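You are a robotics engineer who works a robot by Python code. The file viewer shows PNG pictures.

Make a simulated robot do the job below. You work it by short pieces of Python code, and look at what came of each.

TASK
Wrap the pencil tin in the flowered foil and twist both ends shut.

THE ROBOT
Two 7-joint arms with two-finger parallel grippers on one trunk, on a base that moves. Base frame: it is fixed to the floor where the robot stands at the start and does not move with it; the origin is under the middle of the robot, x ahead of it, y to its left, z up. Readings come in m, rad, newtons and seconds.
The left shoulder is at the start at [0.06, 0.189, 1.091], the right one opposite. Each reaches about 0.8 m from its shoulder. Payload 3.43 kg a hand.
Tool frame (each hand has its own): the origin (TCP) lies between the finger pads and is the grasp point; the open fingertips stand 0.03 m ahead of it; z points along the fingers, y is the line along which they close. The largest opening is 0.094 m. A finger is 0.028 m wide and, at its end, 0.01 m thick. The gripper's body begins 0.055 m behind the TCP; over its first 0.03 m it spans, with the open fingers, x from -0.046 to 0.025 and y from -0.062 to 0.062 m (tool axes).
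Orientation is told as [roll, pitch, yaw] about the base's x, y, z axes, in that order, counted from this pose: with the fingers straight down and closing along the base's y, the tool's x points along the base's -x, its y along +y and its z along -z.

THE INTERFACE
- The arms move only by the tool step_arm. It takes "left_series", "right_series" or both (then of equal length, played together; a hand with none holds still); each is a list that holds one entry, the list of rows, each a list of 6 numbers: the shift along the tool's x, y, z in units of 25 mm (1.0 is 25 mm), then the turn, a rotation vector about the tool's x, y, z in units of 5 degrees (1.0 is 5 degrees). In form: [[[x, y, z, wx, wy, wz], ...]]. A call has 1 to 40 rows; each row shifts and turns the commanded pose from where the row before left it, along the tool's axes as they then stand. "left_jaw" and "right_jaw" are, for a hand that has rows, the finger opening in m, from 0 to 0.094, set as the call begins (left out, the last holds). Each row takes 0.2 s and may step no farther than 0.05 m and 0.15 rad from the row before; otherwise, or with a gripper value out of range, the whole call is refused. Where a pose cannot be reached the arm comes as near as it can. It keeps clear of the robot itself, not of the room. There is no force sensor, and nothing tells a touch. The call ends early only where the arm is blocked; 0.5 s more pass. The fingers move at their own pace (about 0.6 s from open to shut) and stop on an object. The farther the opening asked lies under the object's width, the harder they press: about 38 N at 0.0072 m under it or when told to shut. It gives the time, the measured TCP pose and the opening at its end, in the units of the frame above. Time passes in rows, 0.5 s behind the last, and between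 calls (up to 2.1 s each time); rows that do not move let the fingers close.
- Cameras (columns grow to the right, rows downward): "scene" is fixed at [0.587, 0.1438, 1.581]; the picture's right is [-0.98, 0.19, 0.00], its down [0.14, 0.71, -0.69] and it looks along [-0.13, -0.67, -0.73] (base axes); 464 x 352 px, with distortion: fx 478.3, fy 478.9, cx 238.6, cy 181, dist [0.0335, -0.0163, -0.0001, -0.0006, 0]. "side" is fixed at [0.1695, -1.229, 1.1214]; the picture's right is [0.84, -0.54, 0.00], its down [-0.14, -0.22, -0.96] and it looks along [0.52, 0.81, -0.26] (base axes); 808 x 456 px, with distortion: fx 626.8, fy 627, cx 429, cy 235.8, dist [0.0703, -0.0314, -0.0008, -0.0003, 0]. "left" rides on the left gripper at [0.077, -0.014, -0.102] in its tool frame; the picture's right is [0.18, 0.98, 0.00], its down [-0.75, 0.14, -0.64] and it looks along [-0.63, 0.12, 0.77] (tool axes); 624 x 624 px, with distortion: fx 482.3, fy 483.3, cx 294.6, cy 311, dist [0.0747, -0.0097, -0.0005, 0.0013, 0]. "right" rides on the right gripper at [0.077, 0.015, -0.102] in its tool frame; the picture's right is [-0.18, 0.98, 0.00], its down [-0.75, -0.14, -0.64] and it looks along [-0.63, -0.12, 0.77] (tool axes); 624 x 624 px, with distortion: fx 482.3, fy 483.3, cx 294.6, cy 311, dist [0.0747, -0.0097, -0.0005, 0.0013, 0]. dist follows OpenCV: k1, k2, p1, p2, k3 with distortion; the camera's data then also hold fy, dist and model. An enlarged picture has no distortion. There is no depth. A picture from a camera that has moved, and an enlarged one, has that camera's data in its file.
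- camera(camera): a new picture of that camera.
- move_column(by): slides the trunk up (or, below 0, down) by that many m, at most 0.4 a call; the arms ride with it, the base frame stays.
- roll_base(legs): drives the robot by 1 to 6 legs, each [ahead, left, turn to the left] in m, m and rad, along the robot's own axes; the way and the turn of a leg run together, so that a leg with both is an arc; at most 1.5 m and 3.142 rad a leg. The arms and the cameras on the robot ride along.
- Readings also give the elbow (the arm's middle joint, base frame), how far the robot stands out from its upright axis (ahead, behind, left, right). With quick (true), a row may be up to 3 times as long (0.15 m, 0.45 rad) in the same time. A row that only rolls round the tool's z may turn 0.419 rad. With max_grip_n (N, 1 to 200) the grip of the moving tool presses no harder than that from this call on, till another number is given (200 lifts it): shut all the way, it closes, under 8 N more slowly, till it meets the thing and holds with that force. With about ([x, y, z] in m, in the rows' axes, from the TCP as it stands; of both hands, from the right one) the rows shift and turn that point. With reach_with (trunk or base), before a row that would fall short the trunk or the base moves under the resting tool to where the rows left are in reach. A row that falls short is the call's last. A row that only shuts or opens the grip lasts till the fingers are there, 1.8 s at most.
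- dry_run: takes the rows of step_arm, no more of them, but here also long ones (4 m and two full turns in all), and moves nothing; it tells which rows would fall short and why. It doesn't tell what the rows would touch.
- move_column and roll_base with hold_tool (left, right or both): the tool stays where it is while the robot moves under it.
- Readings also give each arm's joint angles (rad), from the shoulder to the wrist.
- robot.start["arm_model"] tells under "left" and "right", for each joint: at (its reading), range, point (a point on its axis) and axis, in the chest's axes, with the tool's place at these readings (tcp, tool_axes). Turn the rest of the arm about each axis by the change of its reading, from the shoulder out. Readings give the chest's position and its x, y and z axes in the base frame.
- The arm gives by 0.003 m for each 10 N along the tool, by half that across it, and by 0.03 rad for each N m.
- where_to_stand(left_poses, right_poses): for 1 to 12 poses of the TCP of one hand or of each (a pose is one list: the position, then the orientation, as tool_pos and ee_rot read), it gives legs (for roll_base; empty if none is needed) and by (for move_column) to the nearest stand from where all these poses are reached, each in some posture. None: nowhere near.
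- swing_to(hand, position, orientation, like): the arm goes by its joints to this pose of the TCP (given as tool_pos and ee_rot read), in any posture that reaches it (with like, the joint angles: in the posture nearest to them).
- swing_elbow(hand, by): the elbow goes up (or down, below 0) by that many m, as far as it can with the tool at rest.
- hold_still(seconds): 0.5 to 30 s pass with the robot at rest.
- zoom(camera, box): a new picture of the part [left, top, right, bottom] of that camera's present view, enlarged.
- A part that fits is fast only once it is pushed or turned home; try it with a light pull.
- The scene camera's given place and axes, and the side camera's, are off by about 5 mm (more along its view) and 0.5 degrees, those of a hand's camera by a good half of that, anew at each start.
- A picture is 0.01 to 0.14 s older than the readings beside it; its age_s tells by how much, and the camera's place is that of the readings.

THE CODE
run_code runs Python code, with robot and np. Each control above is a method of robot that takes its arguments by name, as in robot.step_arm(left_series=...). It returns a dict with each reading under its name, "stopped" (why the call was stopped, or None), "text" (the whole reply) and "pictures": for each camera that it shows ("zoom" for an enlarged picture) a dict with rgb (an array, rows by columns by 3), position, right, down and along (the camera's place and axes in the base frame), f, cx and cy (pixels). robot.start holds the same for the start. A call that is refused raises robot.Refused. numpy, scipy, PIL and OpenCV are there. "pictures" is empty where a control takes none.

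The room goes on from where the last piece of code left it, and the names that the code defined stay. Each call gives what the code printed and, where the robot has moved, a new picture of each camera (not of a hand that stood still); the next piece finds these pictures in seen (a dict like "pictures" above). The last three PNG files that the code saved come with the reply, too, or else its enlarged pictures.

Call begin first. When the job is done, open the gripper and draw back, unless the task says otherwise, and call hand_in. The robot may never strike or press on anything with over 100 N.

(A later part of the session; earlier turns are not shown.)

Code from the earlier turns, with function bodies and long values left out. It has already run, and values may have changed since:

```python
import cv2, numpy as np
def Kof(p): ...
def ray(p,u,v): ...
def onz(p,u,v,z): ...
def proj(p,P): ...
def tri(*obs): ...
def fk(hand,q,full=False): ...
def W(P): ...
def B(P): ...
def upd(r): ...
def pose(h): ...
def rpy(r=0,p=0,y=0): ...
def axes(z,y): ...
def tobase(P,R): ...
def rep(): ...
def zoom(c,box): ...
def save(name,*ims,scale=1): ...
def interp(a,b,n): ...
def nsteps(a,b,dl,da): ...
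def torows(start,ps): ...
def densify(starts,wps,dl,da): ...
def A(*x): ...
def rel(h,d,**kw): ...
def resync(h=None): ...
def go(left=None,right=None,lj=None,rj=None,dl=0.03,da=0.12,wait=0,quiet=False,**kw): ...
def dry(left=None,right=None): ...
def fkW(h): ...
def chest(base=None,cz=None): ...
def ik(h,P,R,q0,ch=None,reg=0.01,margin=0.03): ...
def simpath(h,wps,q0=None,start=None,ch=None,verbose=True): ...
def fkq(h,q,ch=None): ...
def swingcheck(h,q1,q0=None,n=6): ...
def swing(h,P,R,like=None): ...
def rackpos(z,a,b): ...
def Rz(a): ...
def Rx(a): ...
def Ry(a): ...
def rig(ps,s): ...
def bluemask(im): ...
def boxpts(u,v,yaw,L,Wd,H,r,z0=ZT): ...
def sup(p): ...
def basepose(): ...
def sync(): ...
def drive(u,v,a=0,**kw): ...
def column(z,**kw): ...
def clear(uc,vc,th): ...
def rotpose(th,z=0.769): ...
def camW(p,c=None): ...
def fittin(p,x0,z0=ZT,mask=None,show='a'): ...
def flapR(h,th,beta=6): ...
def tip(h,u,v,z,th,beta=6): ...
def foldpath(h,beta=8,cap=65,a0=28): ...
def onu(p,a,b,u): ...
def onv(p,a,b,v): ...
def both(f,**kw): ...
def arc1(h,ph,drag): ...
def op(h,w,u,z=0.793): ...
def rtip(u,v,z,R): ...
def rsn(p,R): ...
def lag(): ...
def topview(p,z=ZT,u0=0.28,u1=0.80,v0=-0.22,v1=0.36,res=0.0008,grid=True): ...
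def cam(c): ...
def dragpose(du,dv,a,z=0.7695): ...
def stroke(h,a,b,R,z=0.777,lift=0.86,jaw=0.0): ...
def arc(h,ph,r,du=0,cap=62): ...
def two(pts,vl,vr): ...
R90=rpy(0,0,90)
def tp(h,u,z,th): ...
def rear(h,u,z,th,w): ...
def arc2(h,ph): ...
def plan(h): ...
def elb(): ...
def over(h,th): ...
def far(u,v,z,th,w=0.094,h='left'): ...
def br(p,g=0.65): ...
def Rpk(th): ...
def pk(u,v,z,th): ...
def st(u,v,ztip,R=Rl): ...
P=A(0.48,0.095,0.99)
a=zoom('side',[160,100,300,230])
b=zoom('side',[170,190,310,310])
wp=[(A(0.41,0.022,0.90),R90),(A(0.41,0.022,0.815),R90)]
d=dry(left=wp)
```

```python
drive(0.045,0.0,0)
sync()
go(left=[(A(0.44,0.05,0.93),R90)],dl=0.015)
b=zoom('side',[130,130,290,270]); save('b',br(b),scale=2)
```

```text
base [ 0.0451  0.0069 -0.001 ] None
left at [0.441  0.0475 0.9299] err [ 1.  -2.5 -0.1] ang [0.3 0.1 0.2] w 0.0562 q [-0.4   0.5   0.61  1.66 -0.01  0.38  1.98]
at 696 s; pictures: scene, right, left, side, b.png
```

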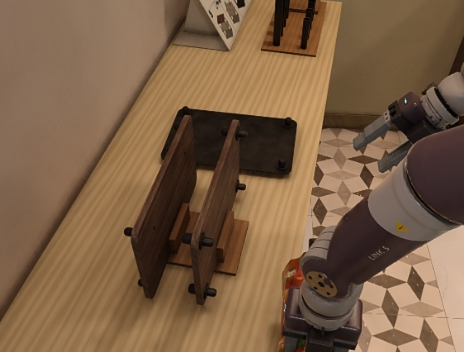

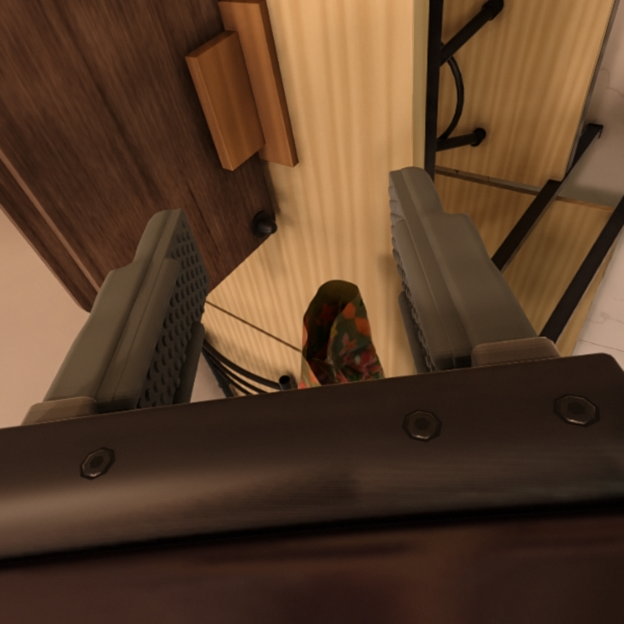

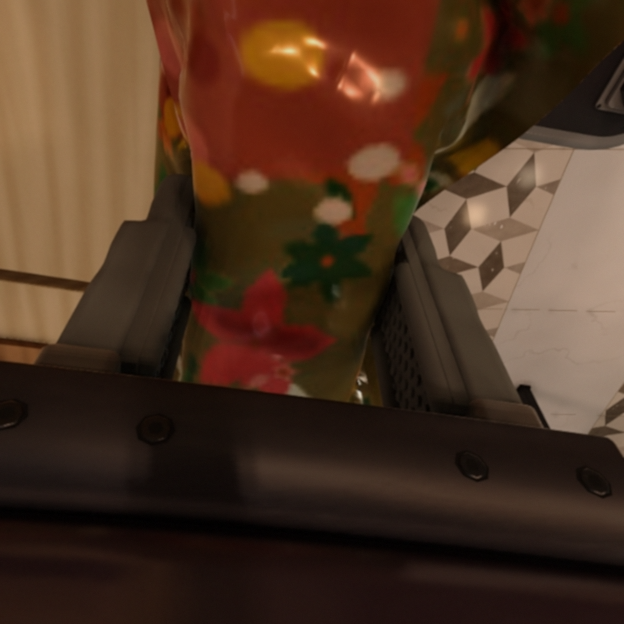

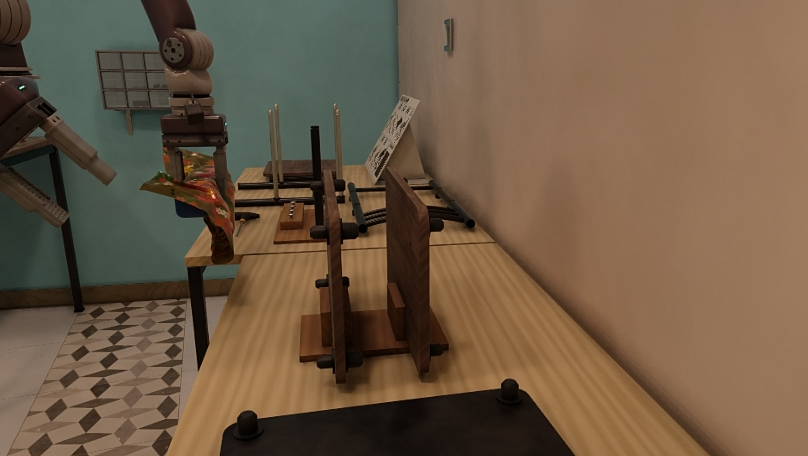

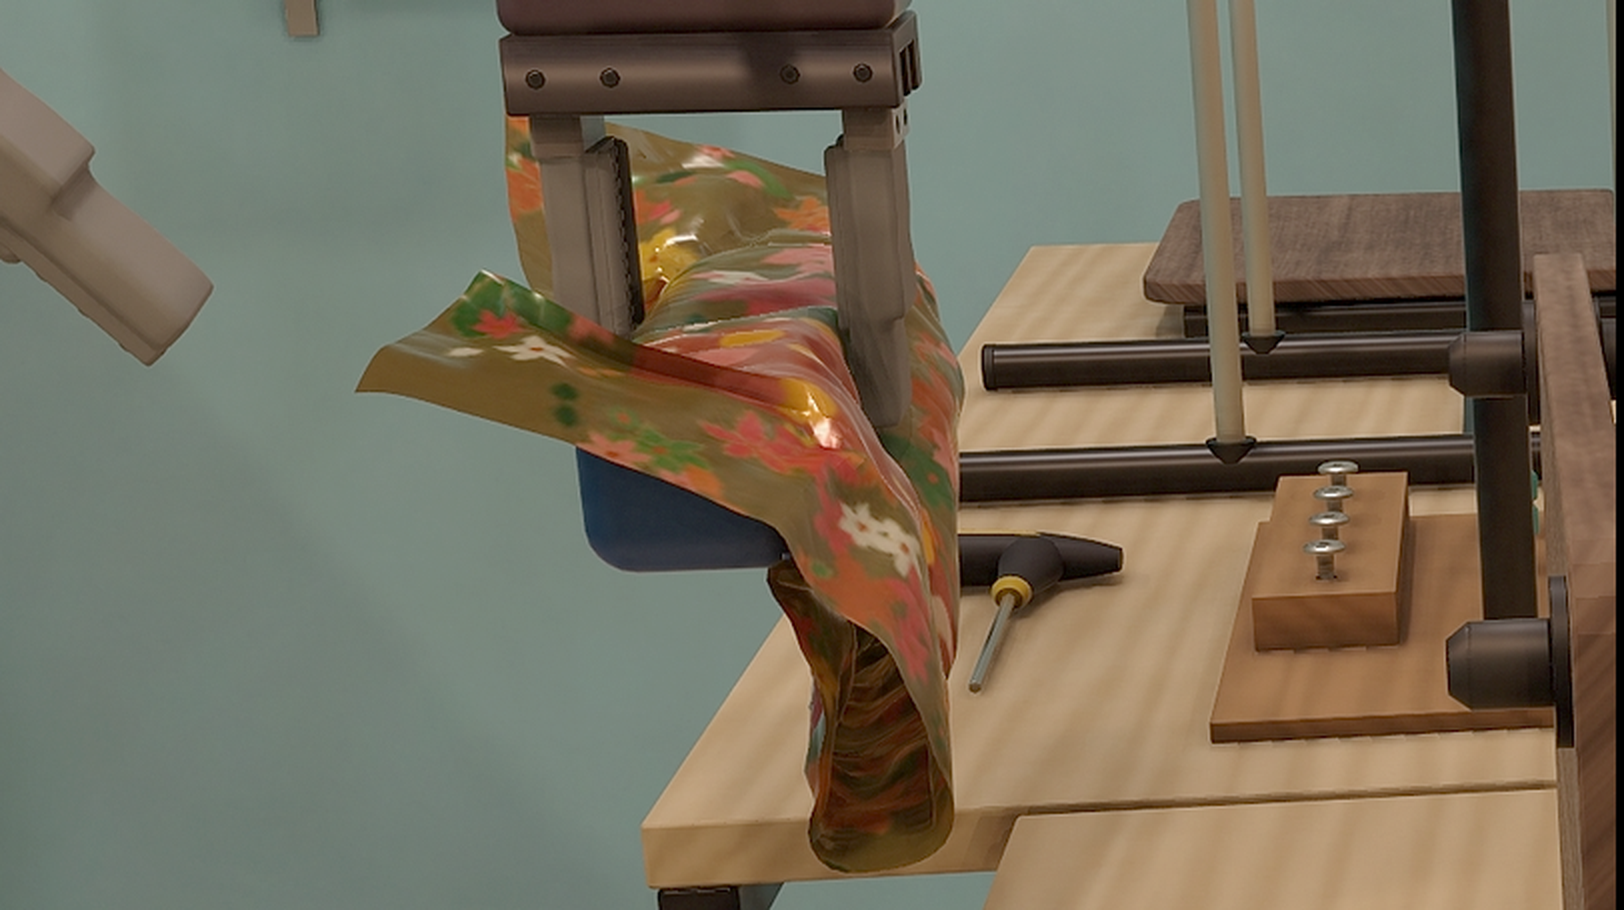

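```python
Pl,Rl_=fkW('left'); O=Pl+0.018*Rl_[:,2]; print('O',O)
ve=O[1]-0.175
for n,p in (('lip corner',(768,570)),('lip mid',(812,720)),('U bottom',(865,868)),('wall',(945,720)),('f2 corner',(357,390)),('top crease',(790,545))):
    print(n,(onv(b,p[0]/2,p[1]/2,ve)-O).round(3))
print('tin near-bottom',(onv(b,583/2,570/2,O[1]-0.085)-O).round(3))
def Rax(az,roll,el=0):
    # tool z along azimuth az (deg from +u), roll 0: camera up
    z=A(np.cos(np.radians(az))*np.cos(np.radians(el)),np.sin(np.radians(az))*np.cos(np.radians(el)),np.sin(np.radians(el)))
    x=A(0,0,1)-z[2]*z; x/=np.linalg.norm(x); y=np.cross(z,x)
    return np.column_stack([x,y,z])@Rz(roll)
rng=np.random.default_rng(0)
lim=np.array(robot.start['arm_model']['right']['range'])
ch=chest((0.0,0.03,0),1.2)
for az in (45,60):
    d=Rax(az,0)[:,2]; P=A(0.51,0.07,0.98)-0.17*d
    sols=[]
    for k in range(12):
        q,e=ik('right',P,Rax(az,0),lim[:,0]+rng.random(7)*(lim[:,1]-lim[:,0]),ch=ch)
        if e<0.002: sols.append(q.round(2))
    print(az,P.round(3)); [print('   ',s) for s in sols]
```

```text
O [0.4402 0.0507 0.9127]
lip corner [ 0.021 -0.175 -0.009]
lip mid [ 0.028 -0.175 -0.044]
U bottom [ 0.036 -0.175 -0.08 ]
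wall [ 0.057 -0.175 -0.046]
f2 corner [-0.061 -0.175  0.035]
top crease [ 0.027 -0.175 -0.003]
tin near-bottom [-0.039 -0.085 -0.028]
45 [ 0.39 -0.05  0.98]
    [ 0.2   1.51 -0.2   2.47 -1.08 -1.9   2.6 ]
    [ 0.2   1.2   0.36  2.16 -1.06 -1.88  2.65]
60 [ 0.425 -0.077  0.98 ]
    [ 0.35  0.45  1.61  0.88 -1.4  -1.54 -2.94]
    [ 0.35  0.47  1.58  0.91 -1.4  -1.54 -2.96]
    [ 0.35  0.45  1.62  0.87 -1.4  -1.54 -2.94]
    [ 0.35  0.47  1.56  0.93 -1.4  -1.54 -2.97]
    [ 0.35  0.45  1.62  0.87 -1.4  -1.54 -2.94]
    [ 0.35  1.    0.56  1.75 -1.4  -1.6   2.97]
at 696 s; pictures: none, as the robot has not moved
```

```python
for base,cz in (((0.045,0.0,0),1.19),((0.0,0.0,0),1.19),((0.0,0.03,0),1.12)):
    ch=chest(base,cz)
    for az in (60,75,90):
        d=Rax(az,0)[:,2]; xd=A(d[1],-d[0],0)
        out=[]
        for dz,roll in ((-0.03,180),(-0.15,20)):
            P=A(0.48,0.08,1.0+dz)-0.15*d+0.03*xd
            q,e=ik('right',P,Rax(az,roll),A(0.35,1.0,0.6,1.7,-1.4,-1.5,0.0 if roll==180 else -2.6),ch=ch); out.append((q.round(2).tolist(),round(e,4)))
        ql,el=ik('left',A(0.48,0.08,1.018),rpy(0,0,az),A(-0.3,0.4,0.5,1.7,0,0.5,1.8),ch=ch)
        print(base,cz,az,out,'L j6',ql[5].round(2),round(el,4))
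```

```text
(0.045, 0.0, 0) 1.19 60 [([0.24, 0.93, 0.72, 1.81, -1.3, -1.66, -0.31], 0.0), ([0.24, 1.19, 1.08, 1.07, -1.29, -1.62, -2.97], 0.0)] L j6 0.65 0.0
(0.045, 0.0, 0) 1.19 75 [([0.26, 1.02, 0.54, 1.6, -1.57, -1.57, -0.02], 0.0001), ([0.26, 1.44, 0.52, 1.2, -1.57, -1.57, -2.8], 0.0)] L j6 0.65 0.0
(0.045, 0.0, 0) 1.19 90 [([0.21, 1.19, 0.36, 1.32, -1.77, -1.63, 0.28], 0.0001), ([0.21, 1.63, 0.29, 0.9, -1.77, -1.64, -2.48], 0.0001)] L j6 0.65 0.0
(0.0, 0.0, 0) 1.19 60 [([0.2, 0.96, 0.64, 1.72, -1.25, -1.63, -0.17], 0.0001), ([0.2, 1.38, 0.62, 1.31, -1.25, -1.62, -2.95], 0.0)] L j6 0.75 0.0
(0.0, 0.0, 0) 1.19 75 [([0.23, 1.09, 0.46, 1.47, -1.54, -1.57, 0.12], 0.0), ([0.23, 1.51, 0.42, 1.07, -1.54, -1.57, -2.65], 0.0001)] L j6 0.74 0.0001
(0.0, 0.0, 0) 1.19 90 [([0.19, 1.3, 0.26, 1.14, -1.74, -1.65, 0.44], 0.0), ([0.19, 1.81, 0.13, 0.67, -1.73, -1.67, -2.26], 0.0001)] L j6 0.74 0.0001
(0.0, 0.03, 0) 1.12 60 [([0.3, 0.73, 0.6, 1.88, -1.35, -1.59, -0.07], 0.0), ([0.3, 1.13, 0.64, 1.53, -1.35, -1.61, -2.95], 0.0)] L j6 0.93 0.0001
(0.0, 0.03, 0) 1.12 75 [([0.31, 0.89, 0.43, 1.62, -1.61, -1.58, 0.21], 0.0), ([0.31, 1.26, 0.46, 1.29, -1.61, -1.58, -2.65], 0.0)] L j6 0.93 0.0001
(0.0, 0.03, 0) 1.12 90 [([0.25, 1.11, 0.25, 1.28, -1.79, -1.69, 0.49], 0.0), ([0.25, 1.5, 0.23, 0.94, -1.8, -1.69, -2.32], 0.0001)] L j6 0.93 0.0001
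at 696 s; pictures: none, as the robot has not moved
```

```python
AZ=75
go(left=[(A(0.48,0.08,1.018),rpy(0,0,AZ))],dl=0.02)
def frame():
    Pl,R=fkW('left'); O=Pl+0.018*R[:,2]
    d=Rax(AZ,0)[:,2]; xd=A(d[1],-d[0],0); return O,d,xd
O,D_,XD=frame(); print(O)
def ax(s,x,z,roll):
    R=Rax(AZ,roll); return (O-s*D_+x*XD+A(0,0,z)-0.03*R[:,2],R)
PRE=ax(0.25,0.03,-0.02,180)
qp,e=ik('right',PRE[0],PRE[1],A(0.4,1.0,0.54,1.6,-1.7,-1.5,0)); print(PRE[0],qp,e)
swingcheck('right',qp,n=5)
```

```text
left at [0.4811 0.0795 1.0185] err [ 1.1 -0.5  0.5] ang [-0.3 -0.   0.2] w 0.0562 q [-0.28  0.38  0.48  1.64  0.    0.64  1.59]
[0.4806 0.0824 1.0013]
[ 0.4371 -0.1958  0.9813] [ 0.6384  1.0328  0.4973  1.5444 -1.9471 -1.5959  0.0622] 7.463242974190712e-07
  tip [ 0.386 -0.313  0.97 ] cam [ 0.312 -0.43   1.058] wrist [ 0.237 -0.346  1.149] elbow [ 0.215 -0.319  1.419]
  tip [ 0.436 -0.292  0.976] cam [ 0.357 -0.427  1.025] wrist [ 0.27  -0.367  1.124] elbow [ 0.244 -0.338  1.394]
  tip [ 0.467 -0.26   0.981] cam [ 0.395 -0.407  0.986] wrist [ 0.302 -0.382  1.095] elbow [ 0.272 -0.353  1.364]
  tip [ 0.478 -0.224  0.984] cam [ 0.42  -0.373  0.947] wrist [ 0.332 -0.392  1.06 ] elbow [ 0.299 -0.361  1.329]
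  tip [ 0.469 -0.191  0.984] cam [ 0.426 -0.331  0.911] wrist [ 0.36  -0.396  1.022] elbow [ 0.322 -0.365  1.291]
  tip [ 0.445 -0.167  0.981] cam [ 0.411 -0.292  0.881] wrist [ 0.384 -0.394  0.981] elbow [ 0.342 -0.362  1.249]
at 699 s; pictures: scene, left, side
```

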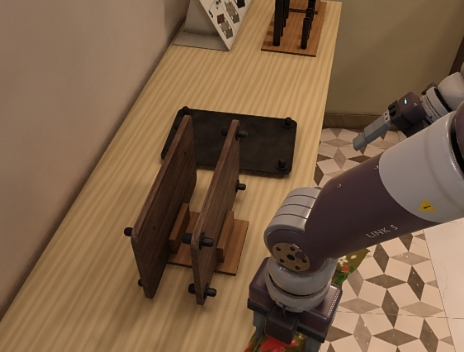

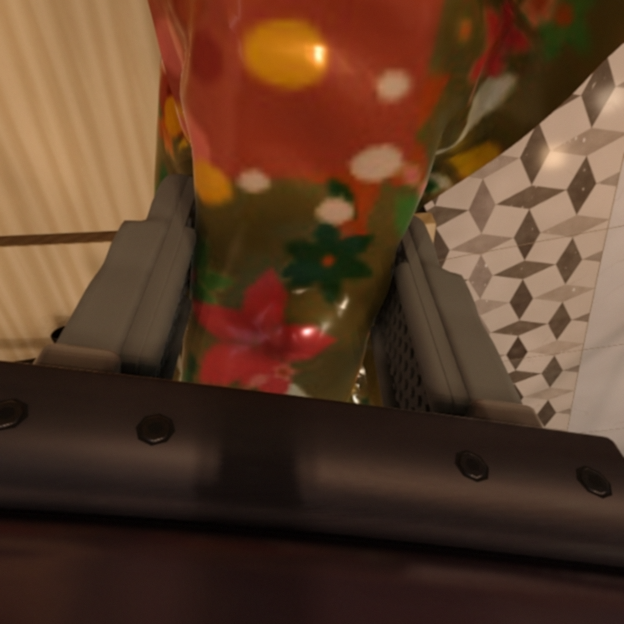

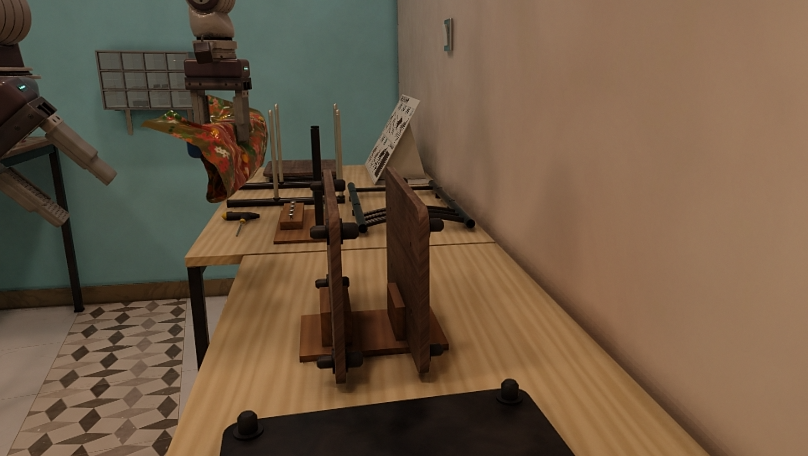

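```python
swing('right',PRE[0],PRE[1],like=qp)
go(right=PRE,rj=0.07,wait=2)
r1=cam('right')
def upr(p): return br(p)[::-1,::-1].copy()
save('r',upr(r1),scale=2)
a=zoom('side',[110,90,290,230]); save('a',br(a))
```

```text
code161:1: UserWarning: Gimbal lock detected. Setting third angle to zero since it is not possible to uniquely determine all angles.
  swing('right',PRE[0],PRE[1],like=qp)
right swung; err [ 0.3 -0.9 -0.5] 0.4 q [ 0.64  1.06  0.44  1.59 -1.95 -1.59  0.05] None
right at [ 0.4373 -0.1969  0.981 ] err [ 0.2 -1.1 -0.3] ang [-0.2  0.2  0.1] w 0.0697 q [ 0.64  1.05  0.44  1.6  -1.95 -1.58  0.05]
at 702 s; pictures: scene, right, side, r.png, a.png
```

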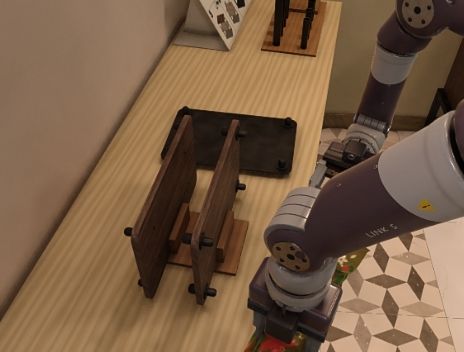

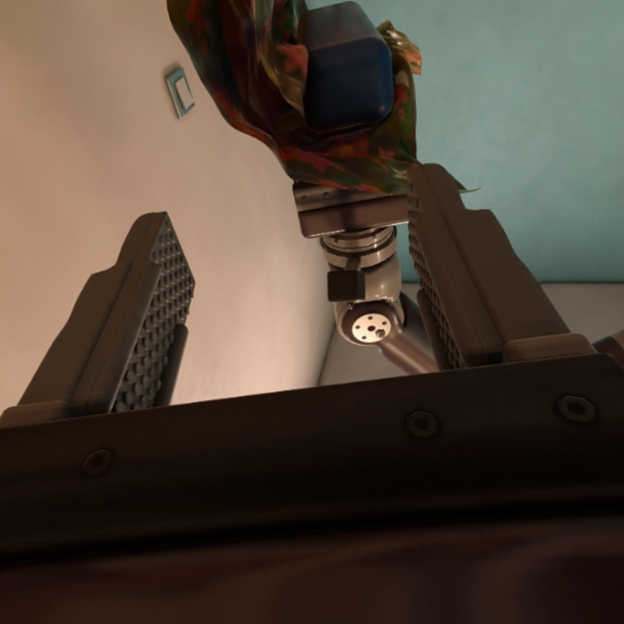

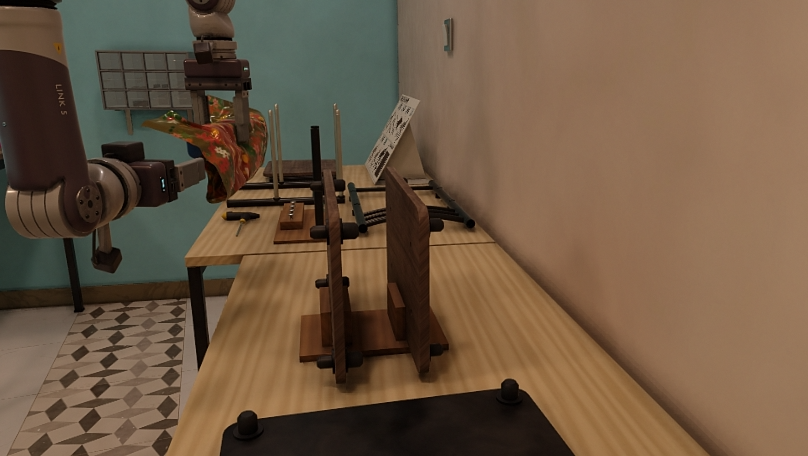

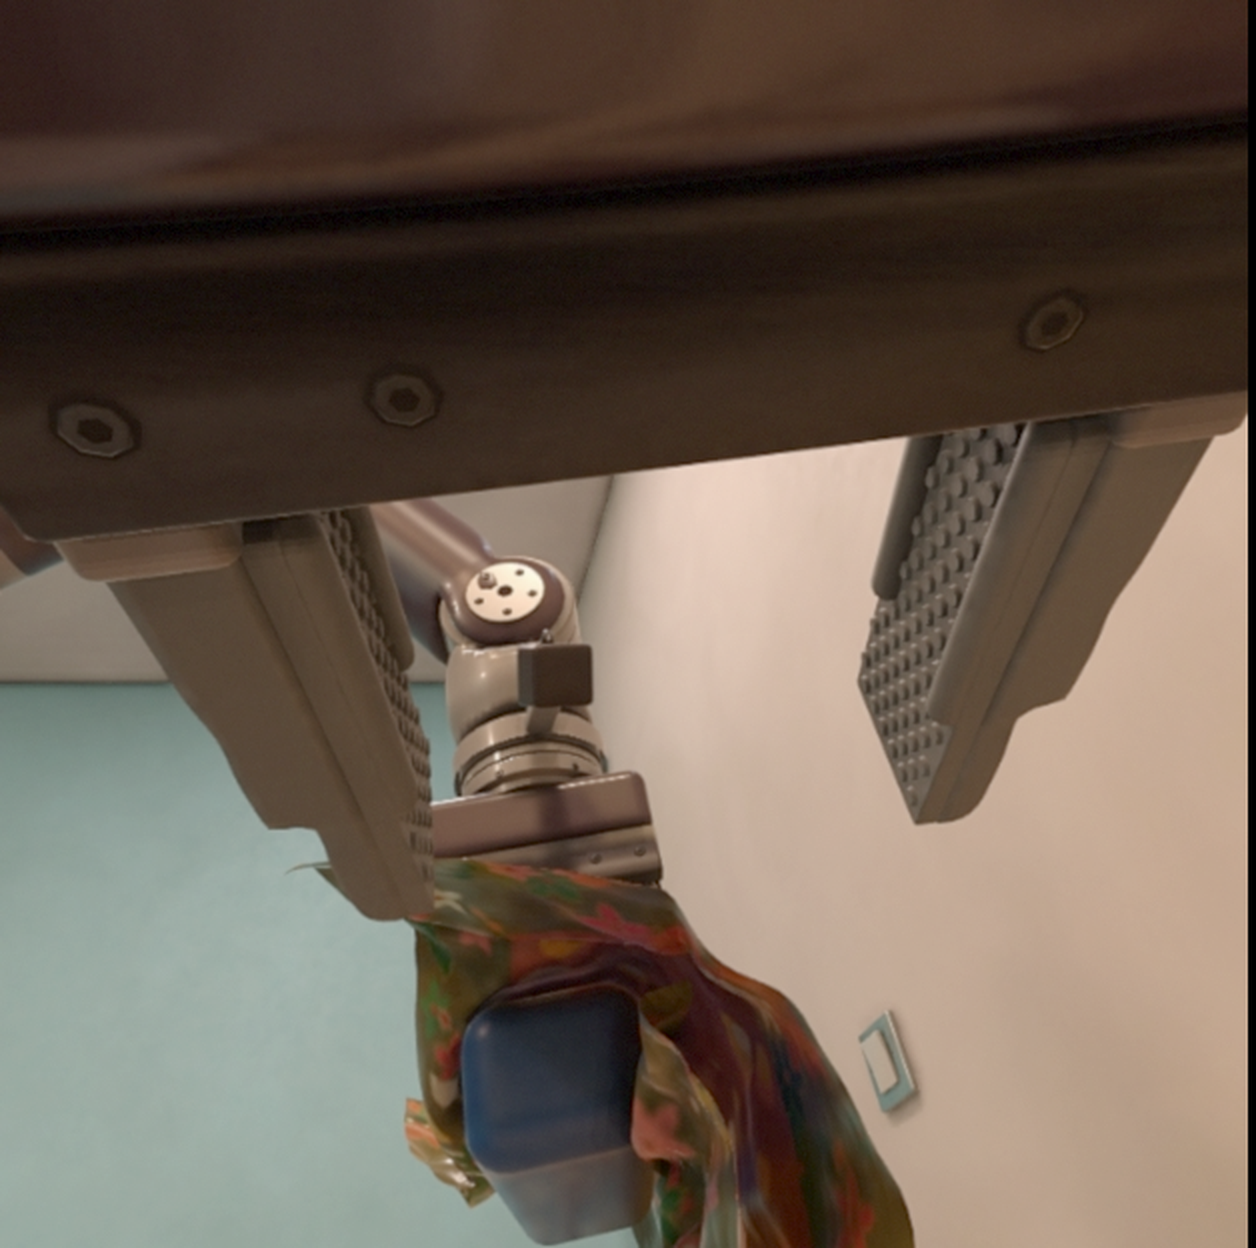

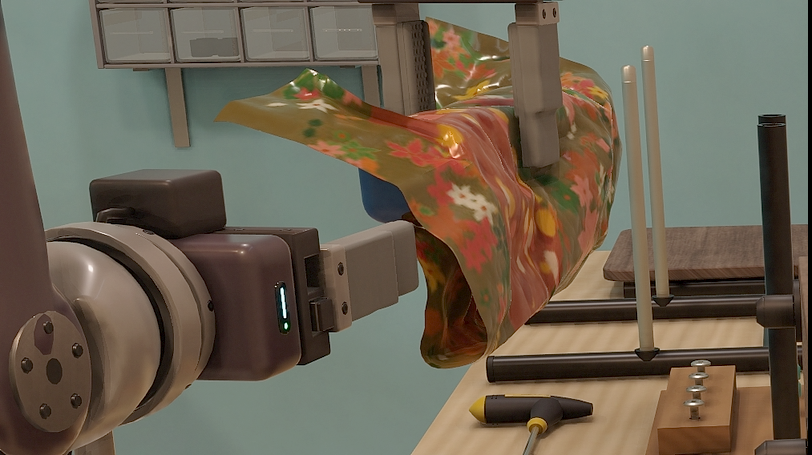

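```python
import warnings; warnings.filterwarnings('ignore')
go(right=ax(0.25,0.03,-0.085,180),rj=0.094)
r2=cam('right')
go(right=ax(0.24,-0.03,-0.075,180),quiet=True)
r3=cam('right')
save('r2',br(r2),scale=2); save('r3',br(r3),scale=2)
```

```text
right at [ 0.4364 -0.1957  0.9163] err [-0.8  0.1 -0. ] ang [0.  0.2 0.2] w 0.0939 q [ 0.64  1.27  0.43  1.41 -1.95 -1.58  0.03]
at 705 s; pictures: scene, right, side, r2.png, r3.png
```

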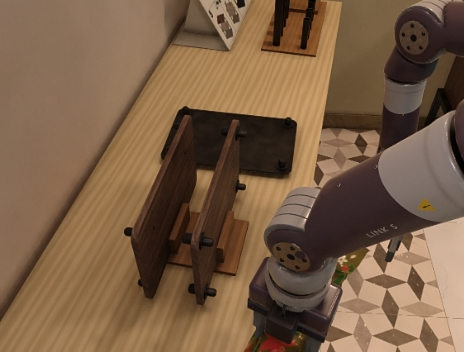

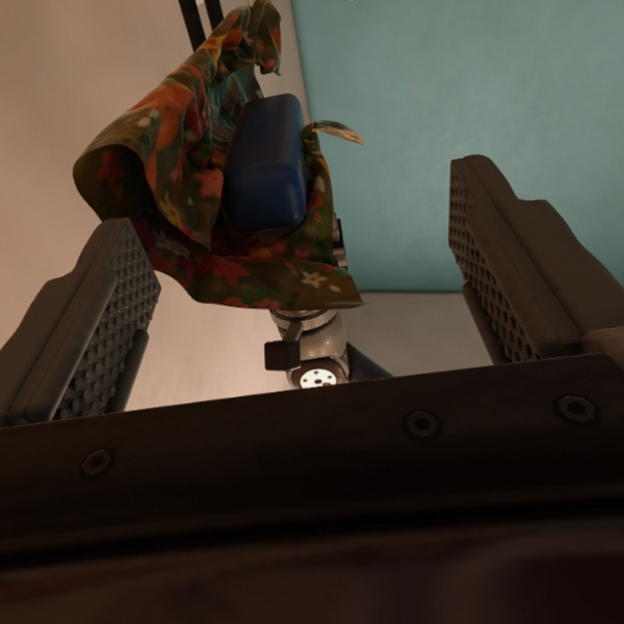

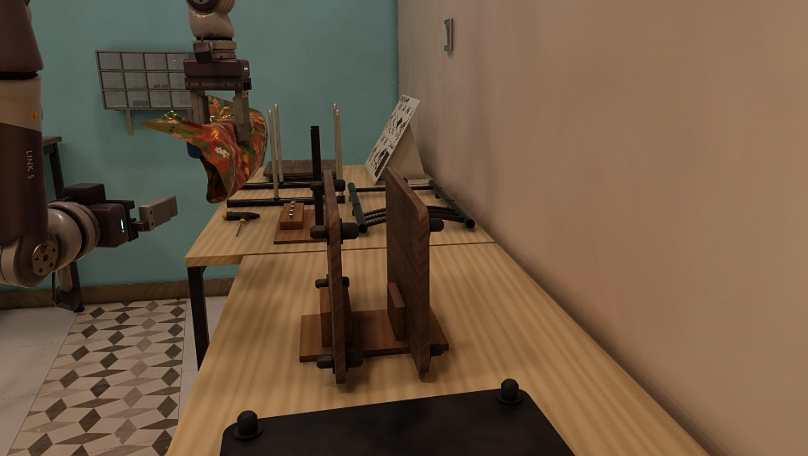

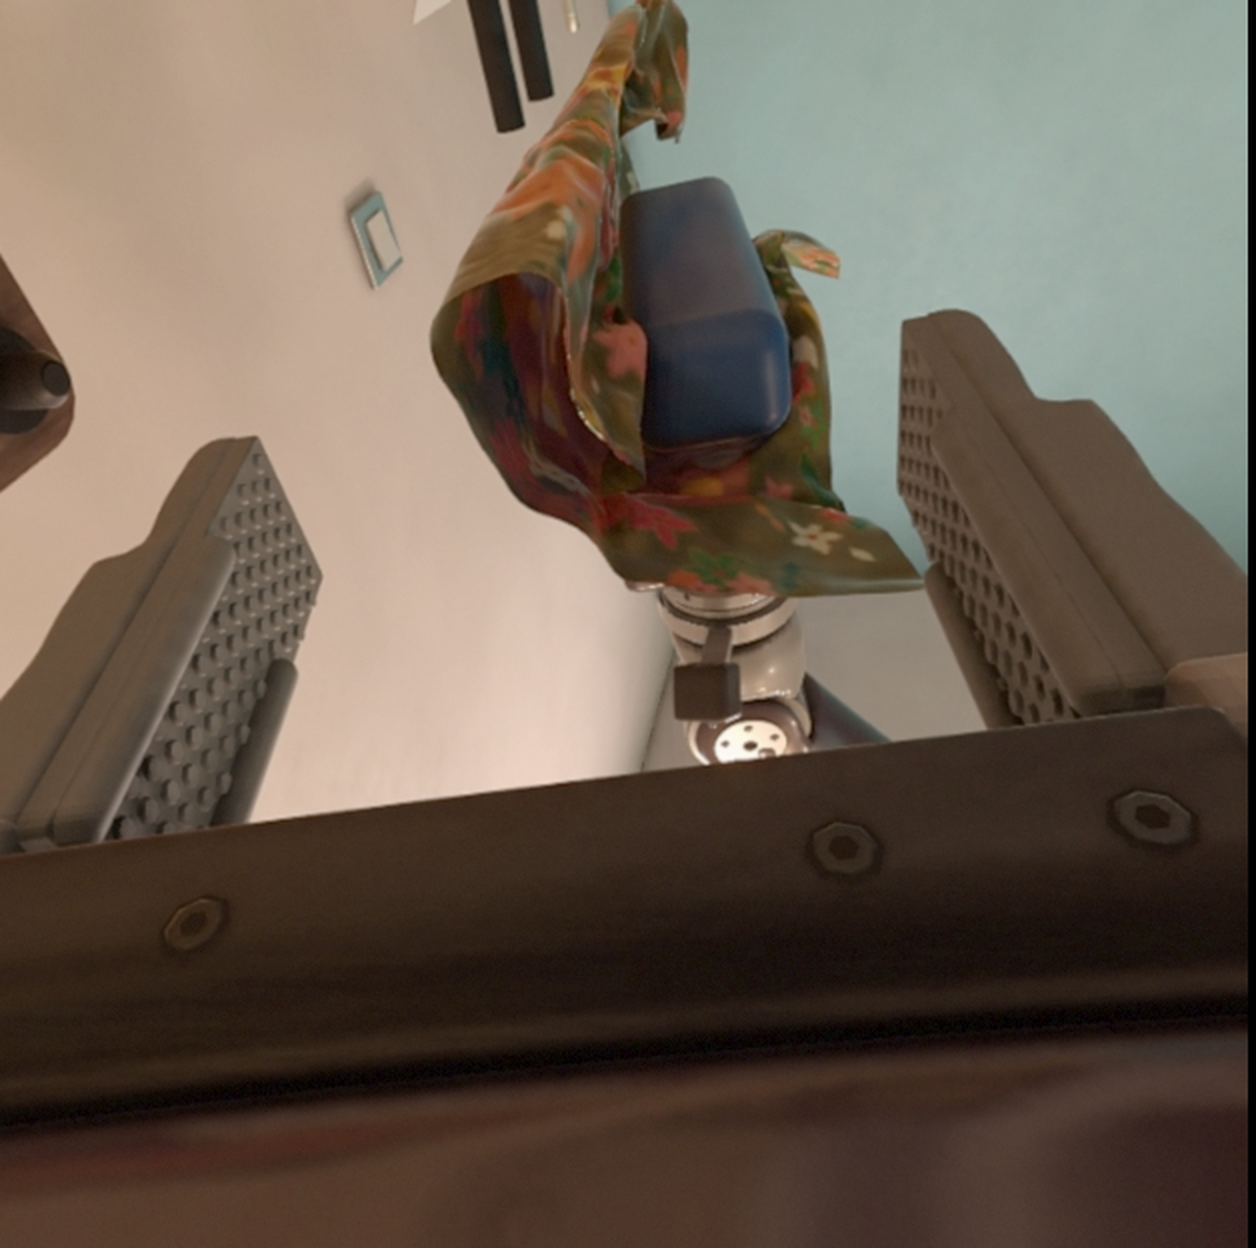

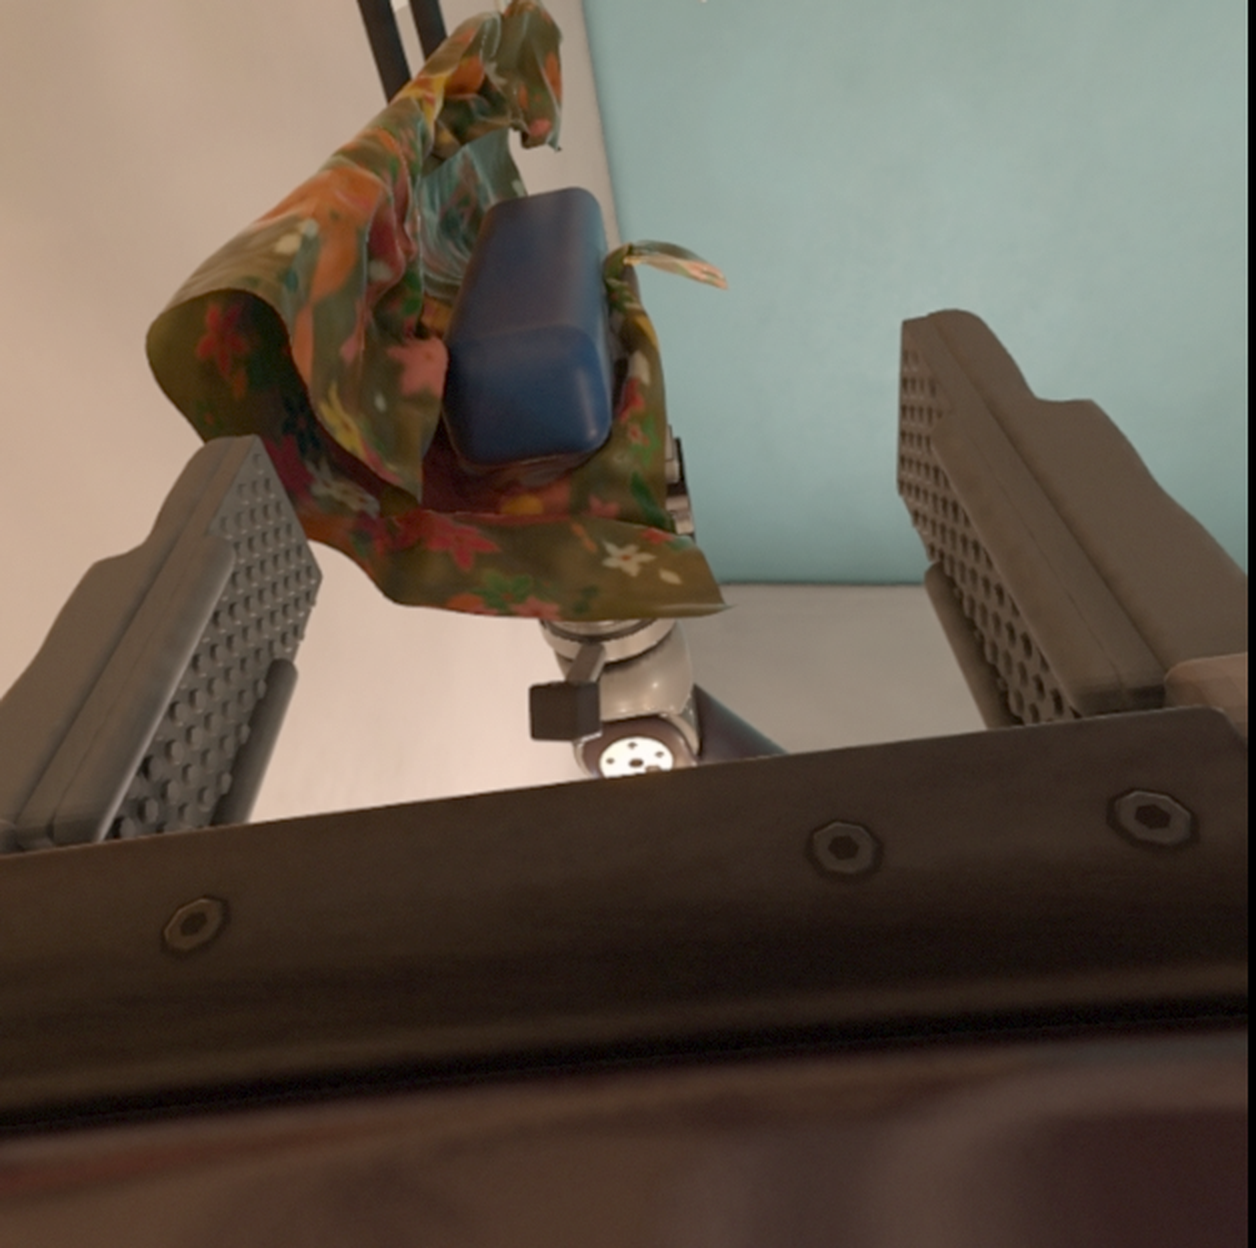

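```python
def pc(P): v=P-O; return A(-v@D_,v@XD,v[2]).round(3)
def T(a,b,pa=None,pb=None,k=2):
    P,e=tri((pa or r2,a[0]/k,a[1]/k),(pb or r3,b[0]/k,b[1]/k)); return pc(P),np.round(e,4)
for n,a_,b_ in (('lip corner',(645,485),(422,503)),('pink centre',(622,347),(420,368)),('lip contact',(645,335),(445,345)),('lip end mid',(575,390),(312,400)),('U start',(555,280),(275,305)),('U wall',(432,345),(148,345)),('f2 corner',(925,582),(732,606)),('white fl',(815,538),(624,558)),('A lip corner',(678,140),(560,148)),('A f2 corner',(838,277),(726,288)),('tin B bottom seam corner',(775,320),(590,335))):
    print(n,*T(a_,b_))
```

```text
lip corner [ 0.15   0.026 -0.019] [0.0009 0.0009]
pink centre [ 0.1    0.028 -0.036] [0.0004 0.0004]
lip contact [ 0.095  0.02  -0.038] [0.0011 0.0011]
lip end mid [ 0.165  0.037 -0.058] [0.0014 0.0014]
U start [ 0.163  0.037 -0.082] [0.0006 0.0006]
U wall [ 0.165  0.068 -0.077] [0.0021 0.0021]
f2 corner [ 0.144 -0.053  0.037] [0.0004 0.0004]
white fl [ 0.13  -0.023  0.023] [0.0007 0.0007]
A lip corner [-0.152 -0.006 -0.025] [0.0003 0.0003]
A f2 corner [-0.122 -0.078  0.047] [0.0004 0.0004]
tin B bottom seam corner [ 0.076 -0.022 -0.025] [0.0004 0.0004]
at 705 s; pictures: none, as the robot has not moved
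```

```python
go(right=[ax(0.22,0.034,-0.05,180),ax(0.18,0.034,-0.05,180)],rj=0.02,dl=0.02)
r=cam('right'); save('r',br(r),scale=2)
path=[ax(0.115,0.033,-0.05,180),ax(0.115,0.015,-0.075,135),ax(0.115,0.005,-0.10,90),ax(0.115,0.015,-0.125,45),ax(0.115,0.03,-0.14,16)]
d=dry(right=path); print(d['text'][:300]); simpath('right',path);
```

```text
right at [ 0.4565 -0.1287  0.9521] err [-2.5  0.6  0.8] ang [-0.  -0.2  0. ] w 0.0207 q [ 0.44  1.12  0.49  1.55 -1.75 -1.57 -0.02]
every row is in reach
every row is in reach
  [ 0.475 -0.066  0.951] q [ 0.24  1.12  0.49  1.56 -1.55 -1.57 -0.03] err 0.0
  [ 0.458 -0.062  0.926] q [ 0.24  1.14  0.61  1.46 -1.55 -1.57 -0.86] err 0.0001
  [ 0.448 -0.059  0.901] q [ 0.24  1.17  0.72  1.33 -1.55 -1.57 -1.65] err 0.0001
  [ 0.458 -0.062  0.876] q [ 0.24  1.23  0.79  1.13 -1.55 -1.57 -2.37] err 0.0001
  [ 0.472 -0.065  0.861] q [ 0.24  1.29  0.81  0.98 -1.55 -1.57 -2.8 ] err 0.0001
at 706 s; pictures: scene, right, side, r.png
```

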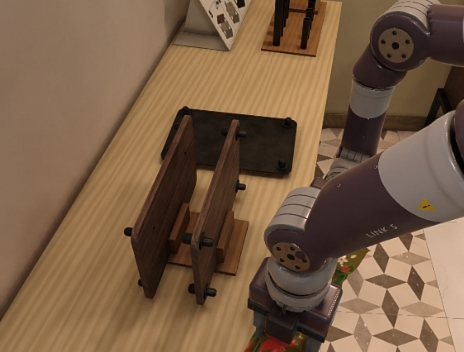

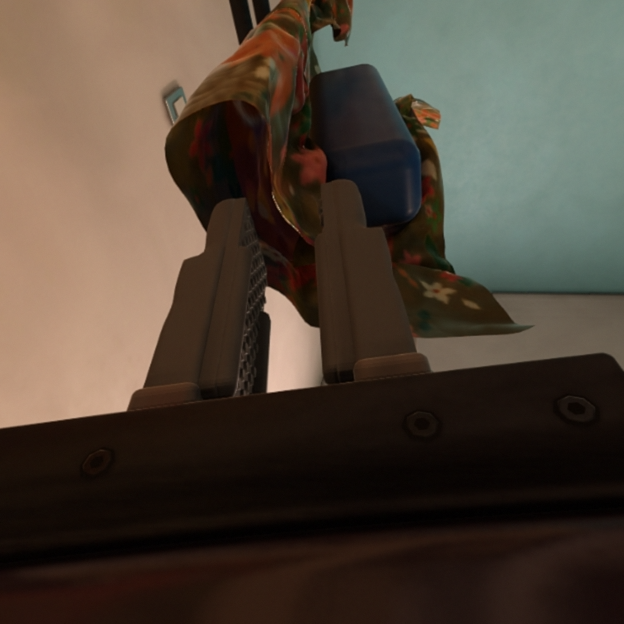

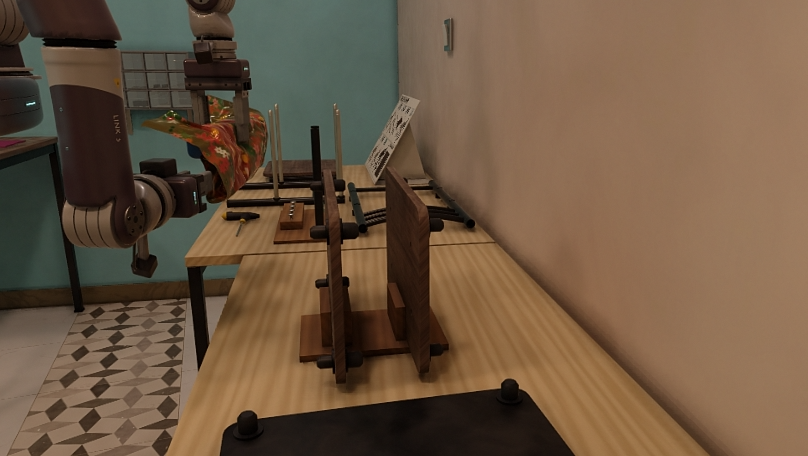

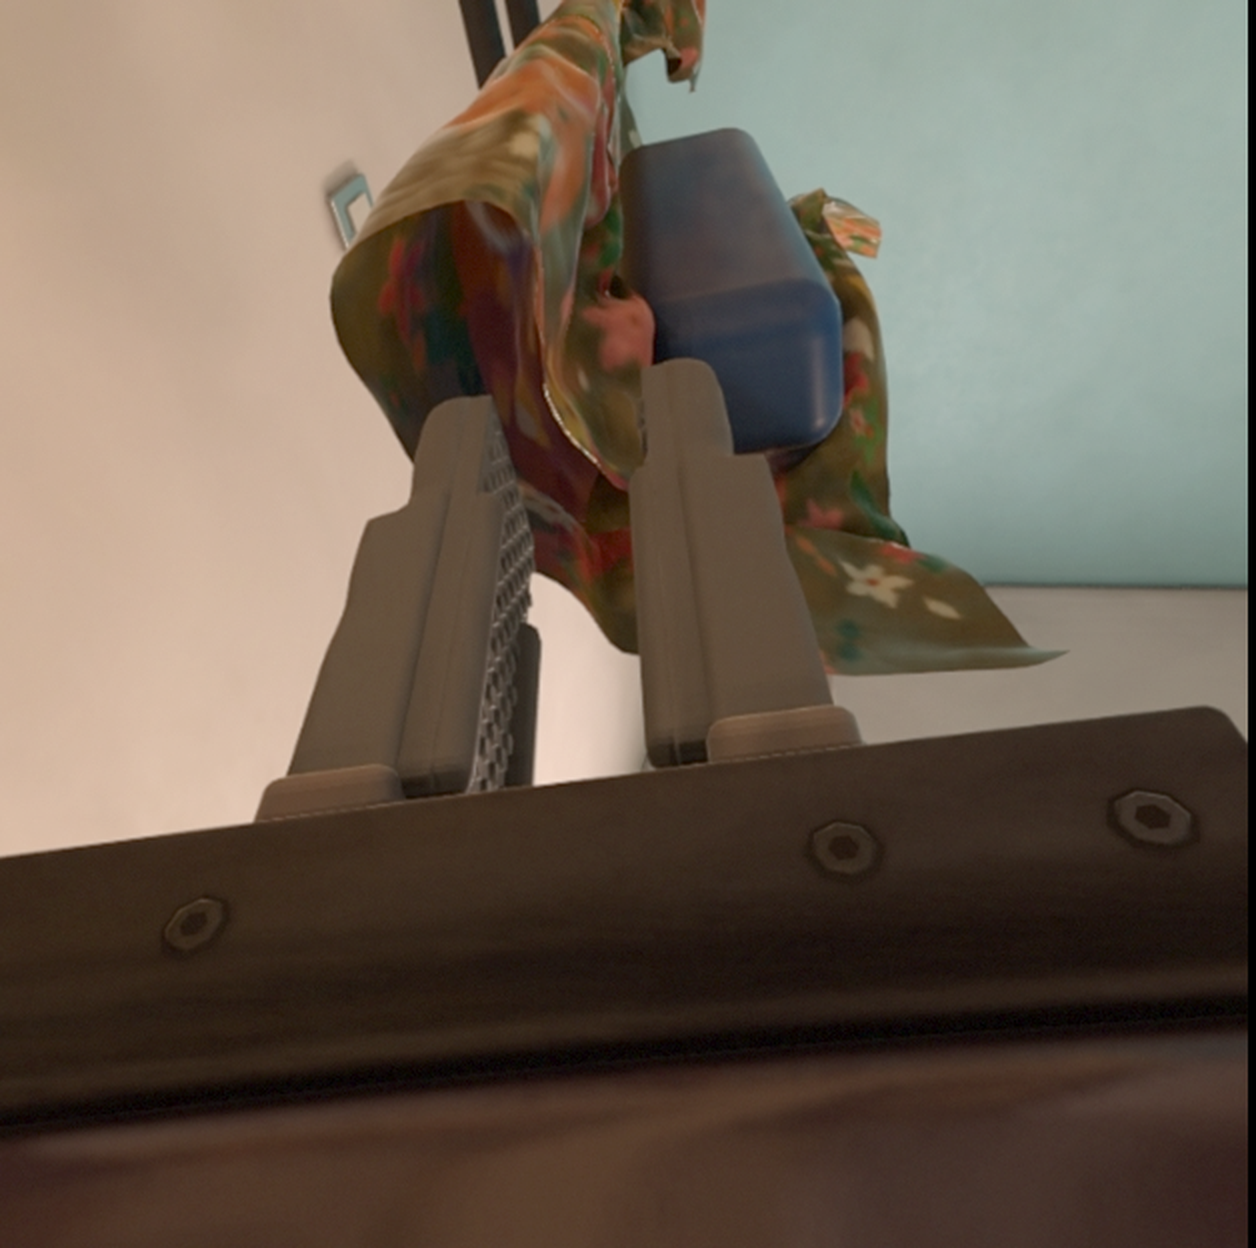

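```python
G=ax(0.112,0.034,-0.052,180)
go(right=[G],dl=0.01)
r=cam('right')
for w in (0.012,0.007,0.003):
    go(right=G,rj=w,wait=2)
r_=cam('right'); save('r',br(r),br(r_))
```

```text
right at [ 0.4763 -0.0633  0.9486] err [-0.4  0.2 -0.7] ang [-0.  -0.2 -0.1] w 0.0207 q [ 0.23  1.12  0.5   1.55 -1.54 -1.57 -0.03]
right at [ 0.4762 -0.0634  0.9487] err [-0.5  0.2 -0.6] ang [ 0.  -0.1 -0.1] w 0.0117 q [ 0.23  1.12  0.5   1.55 -1.54 -1.57 -0.03]
right at [ 0.4758 -0.0636  0.949 ] err [-0.9 -0.1 -0.3] ang [0.2 0.3 0.1] w 0.0061 q [ 0.23  1.12  0.5   1.55 -1.54 -1.57 -0.03]
right at [ 0.4758 -0.0635  0.949 ] err [-0.9  0.  -0.3] ang [0.2 0.2 0.1] w 0.0061 q [ 0.23  1.12  0.5   1.55 -1.54 -1.57 -0.03]
at 712 s; pictures: scene, right, side, r.png
```

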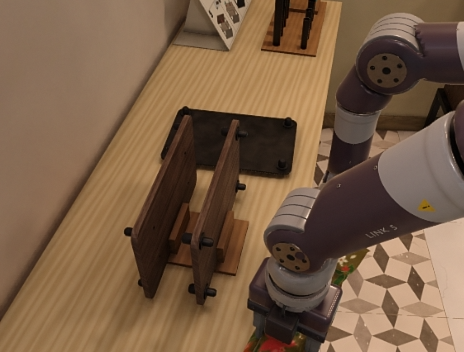

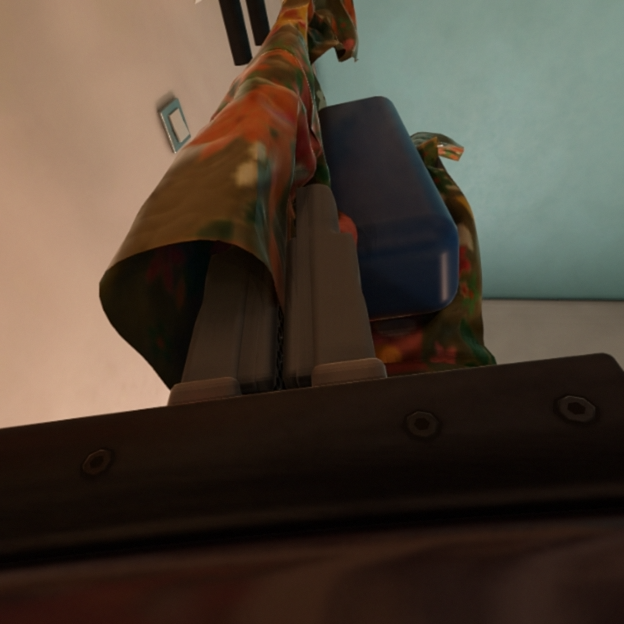

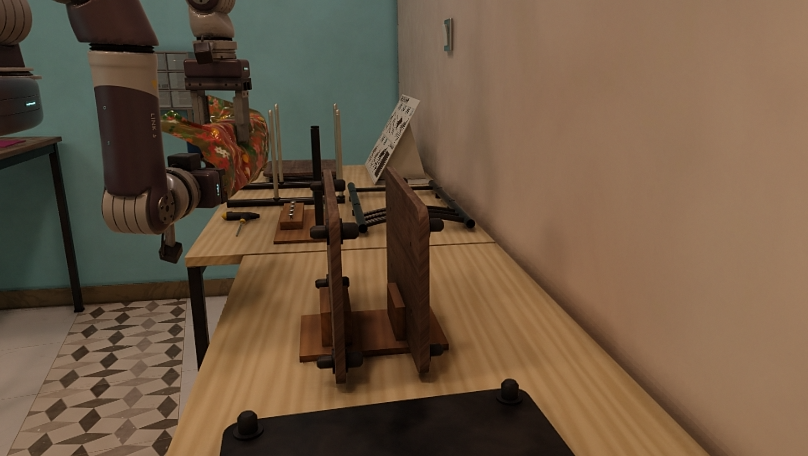

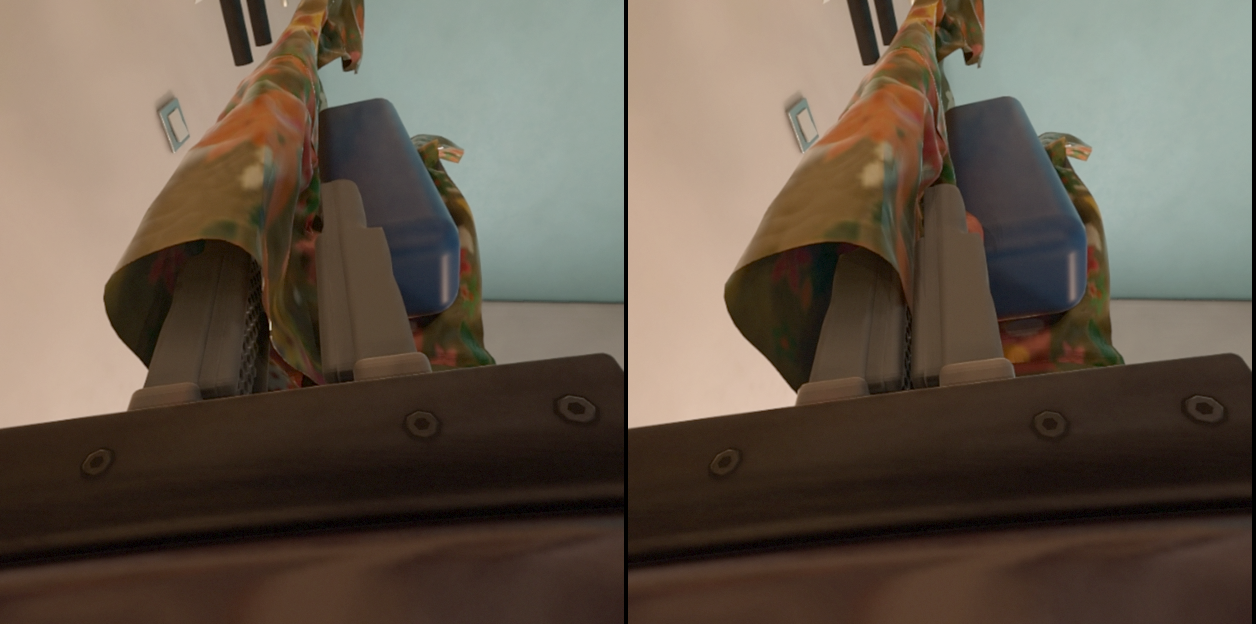

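```python
S=0.112
go(right=[ax(S,0.015,-0.077,135),ax(S,0.005,-0.102,90)],dl=0.01,da=0.1)
a=zoom('side',[130,90,310,260]); save('a',br(a))
go(right=[ax(S,0.015,-0.125,45)],dl=0.01,da=0.1)
b=zoom('side',[130,90,310,260]); save('b',br(b))
```

```text
right at [ 0.4471 -0.0561  0.8981] err [-1.5 -0.  -1.2] ang [-0.1  0.2  0. ] w 0.006 q [ 0.22  1.16  0.76  1.3  -1.53 -1.57 -1.65]
right at [ 0.4572 -0.057   0.8765] err [-1.2  1.7  0.2] ang [-0.1  0.1 -0. ] w 0.0061 q [ 0.22  1.21  0.84  1.1  -1.53 -1.57 -2.36]
at 720 s; pictures: scene, right, side, a.png, b.png
```

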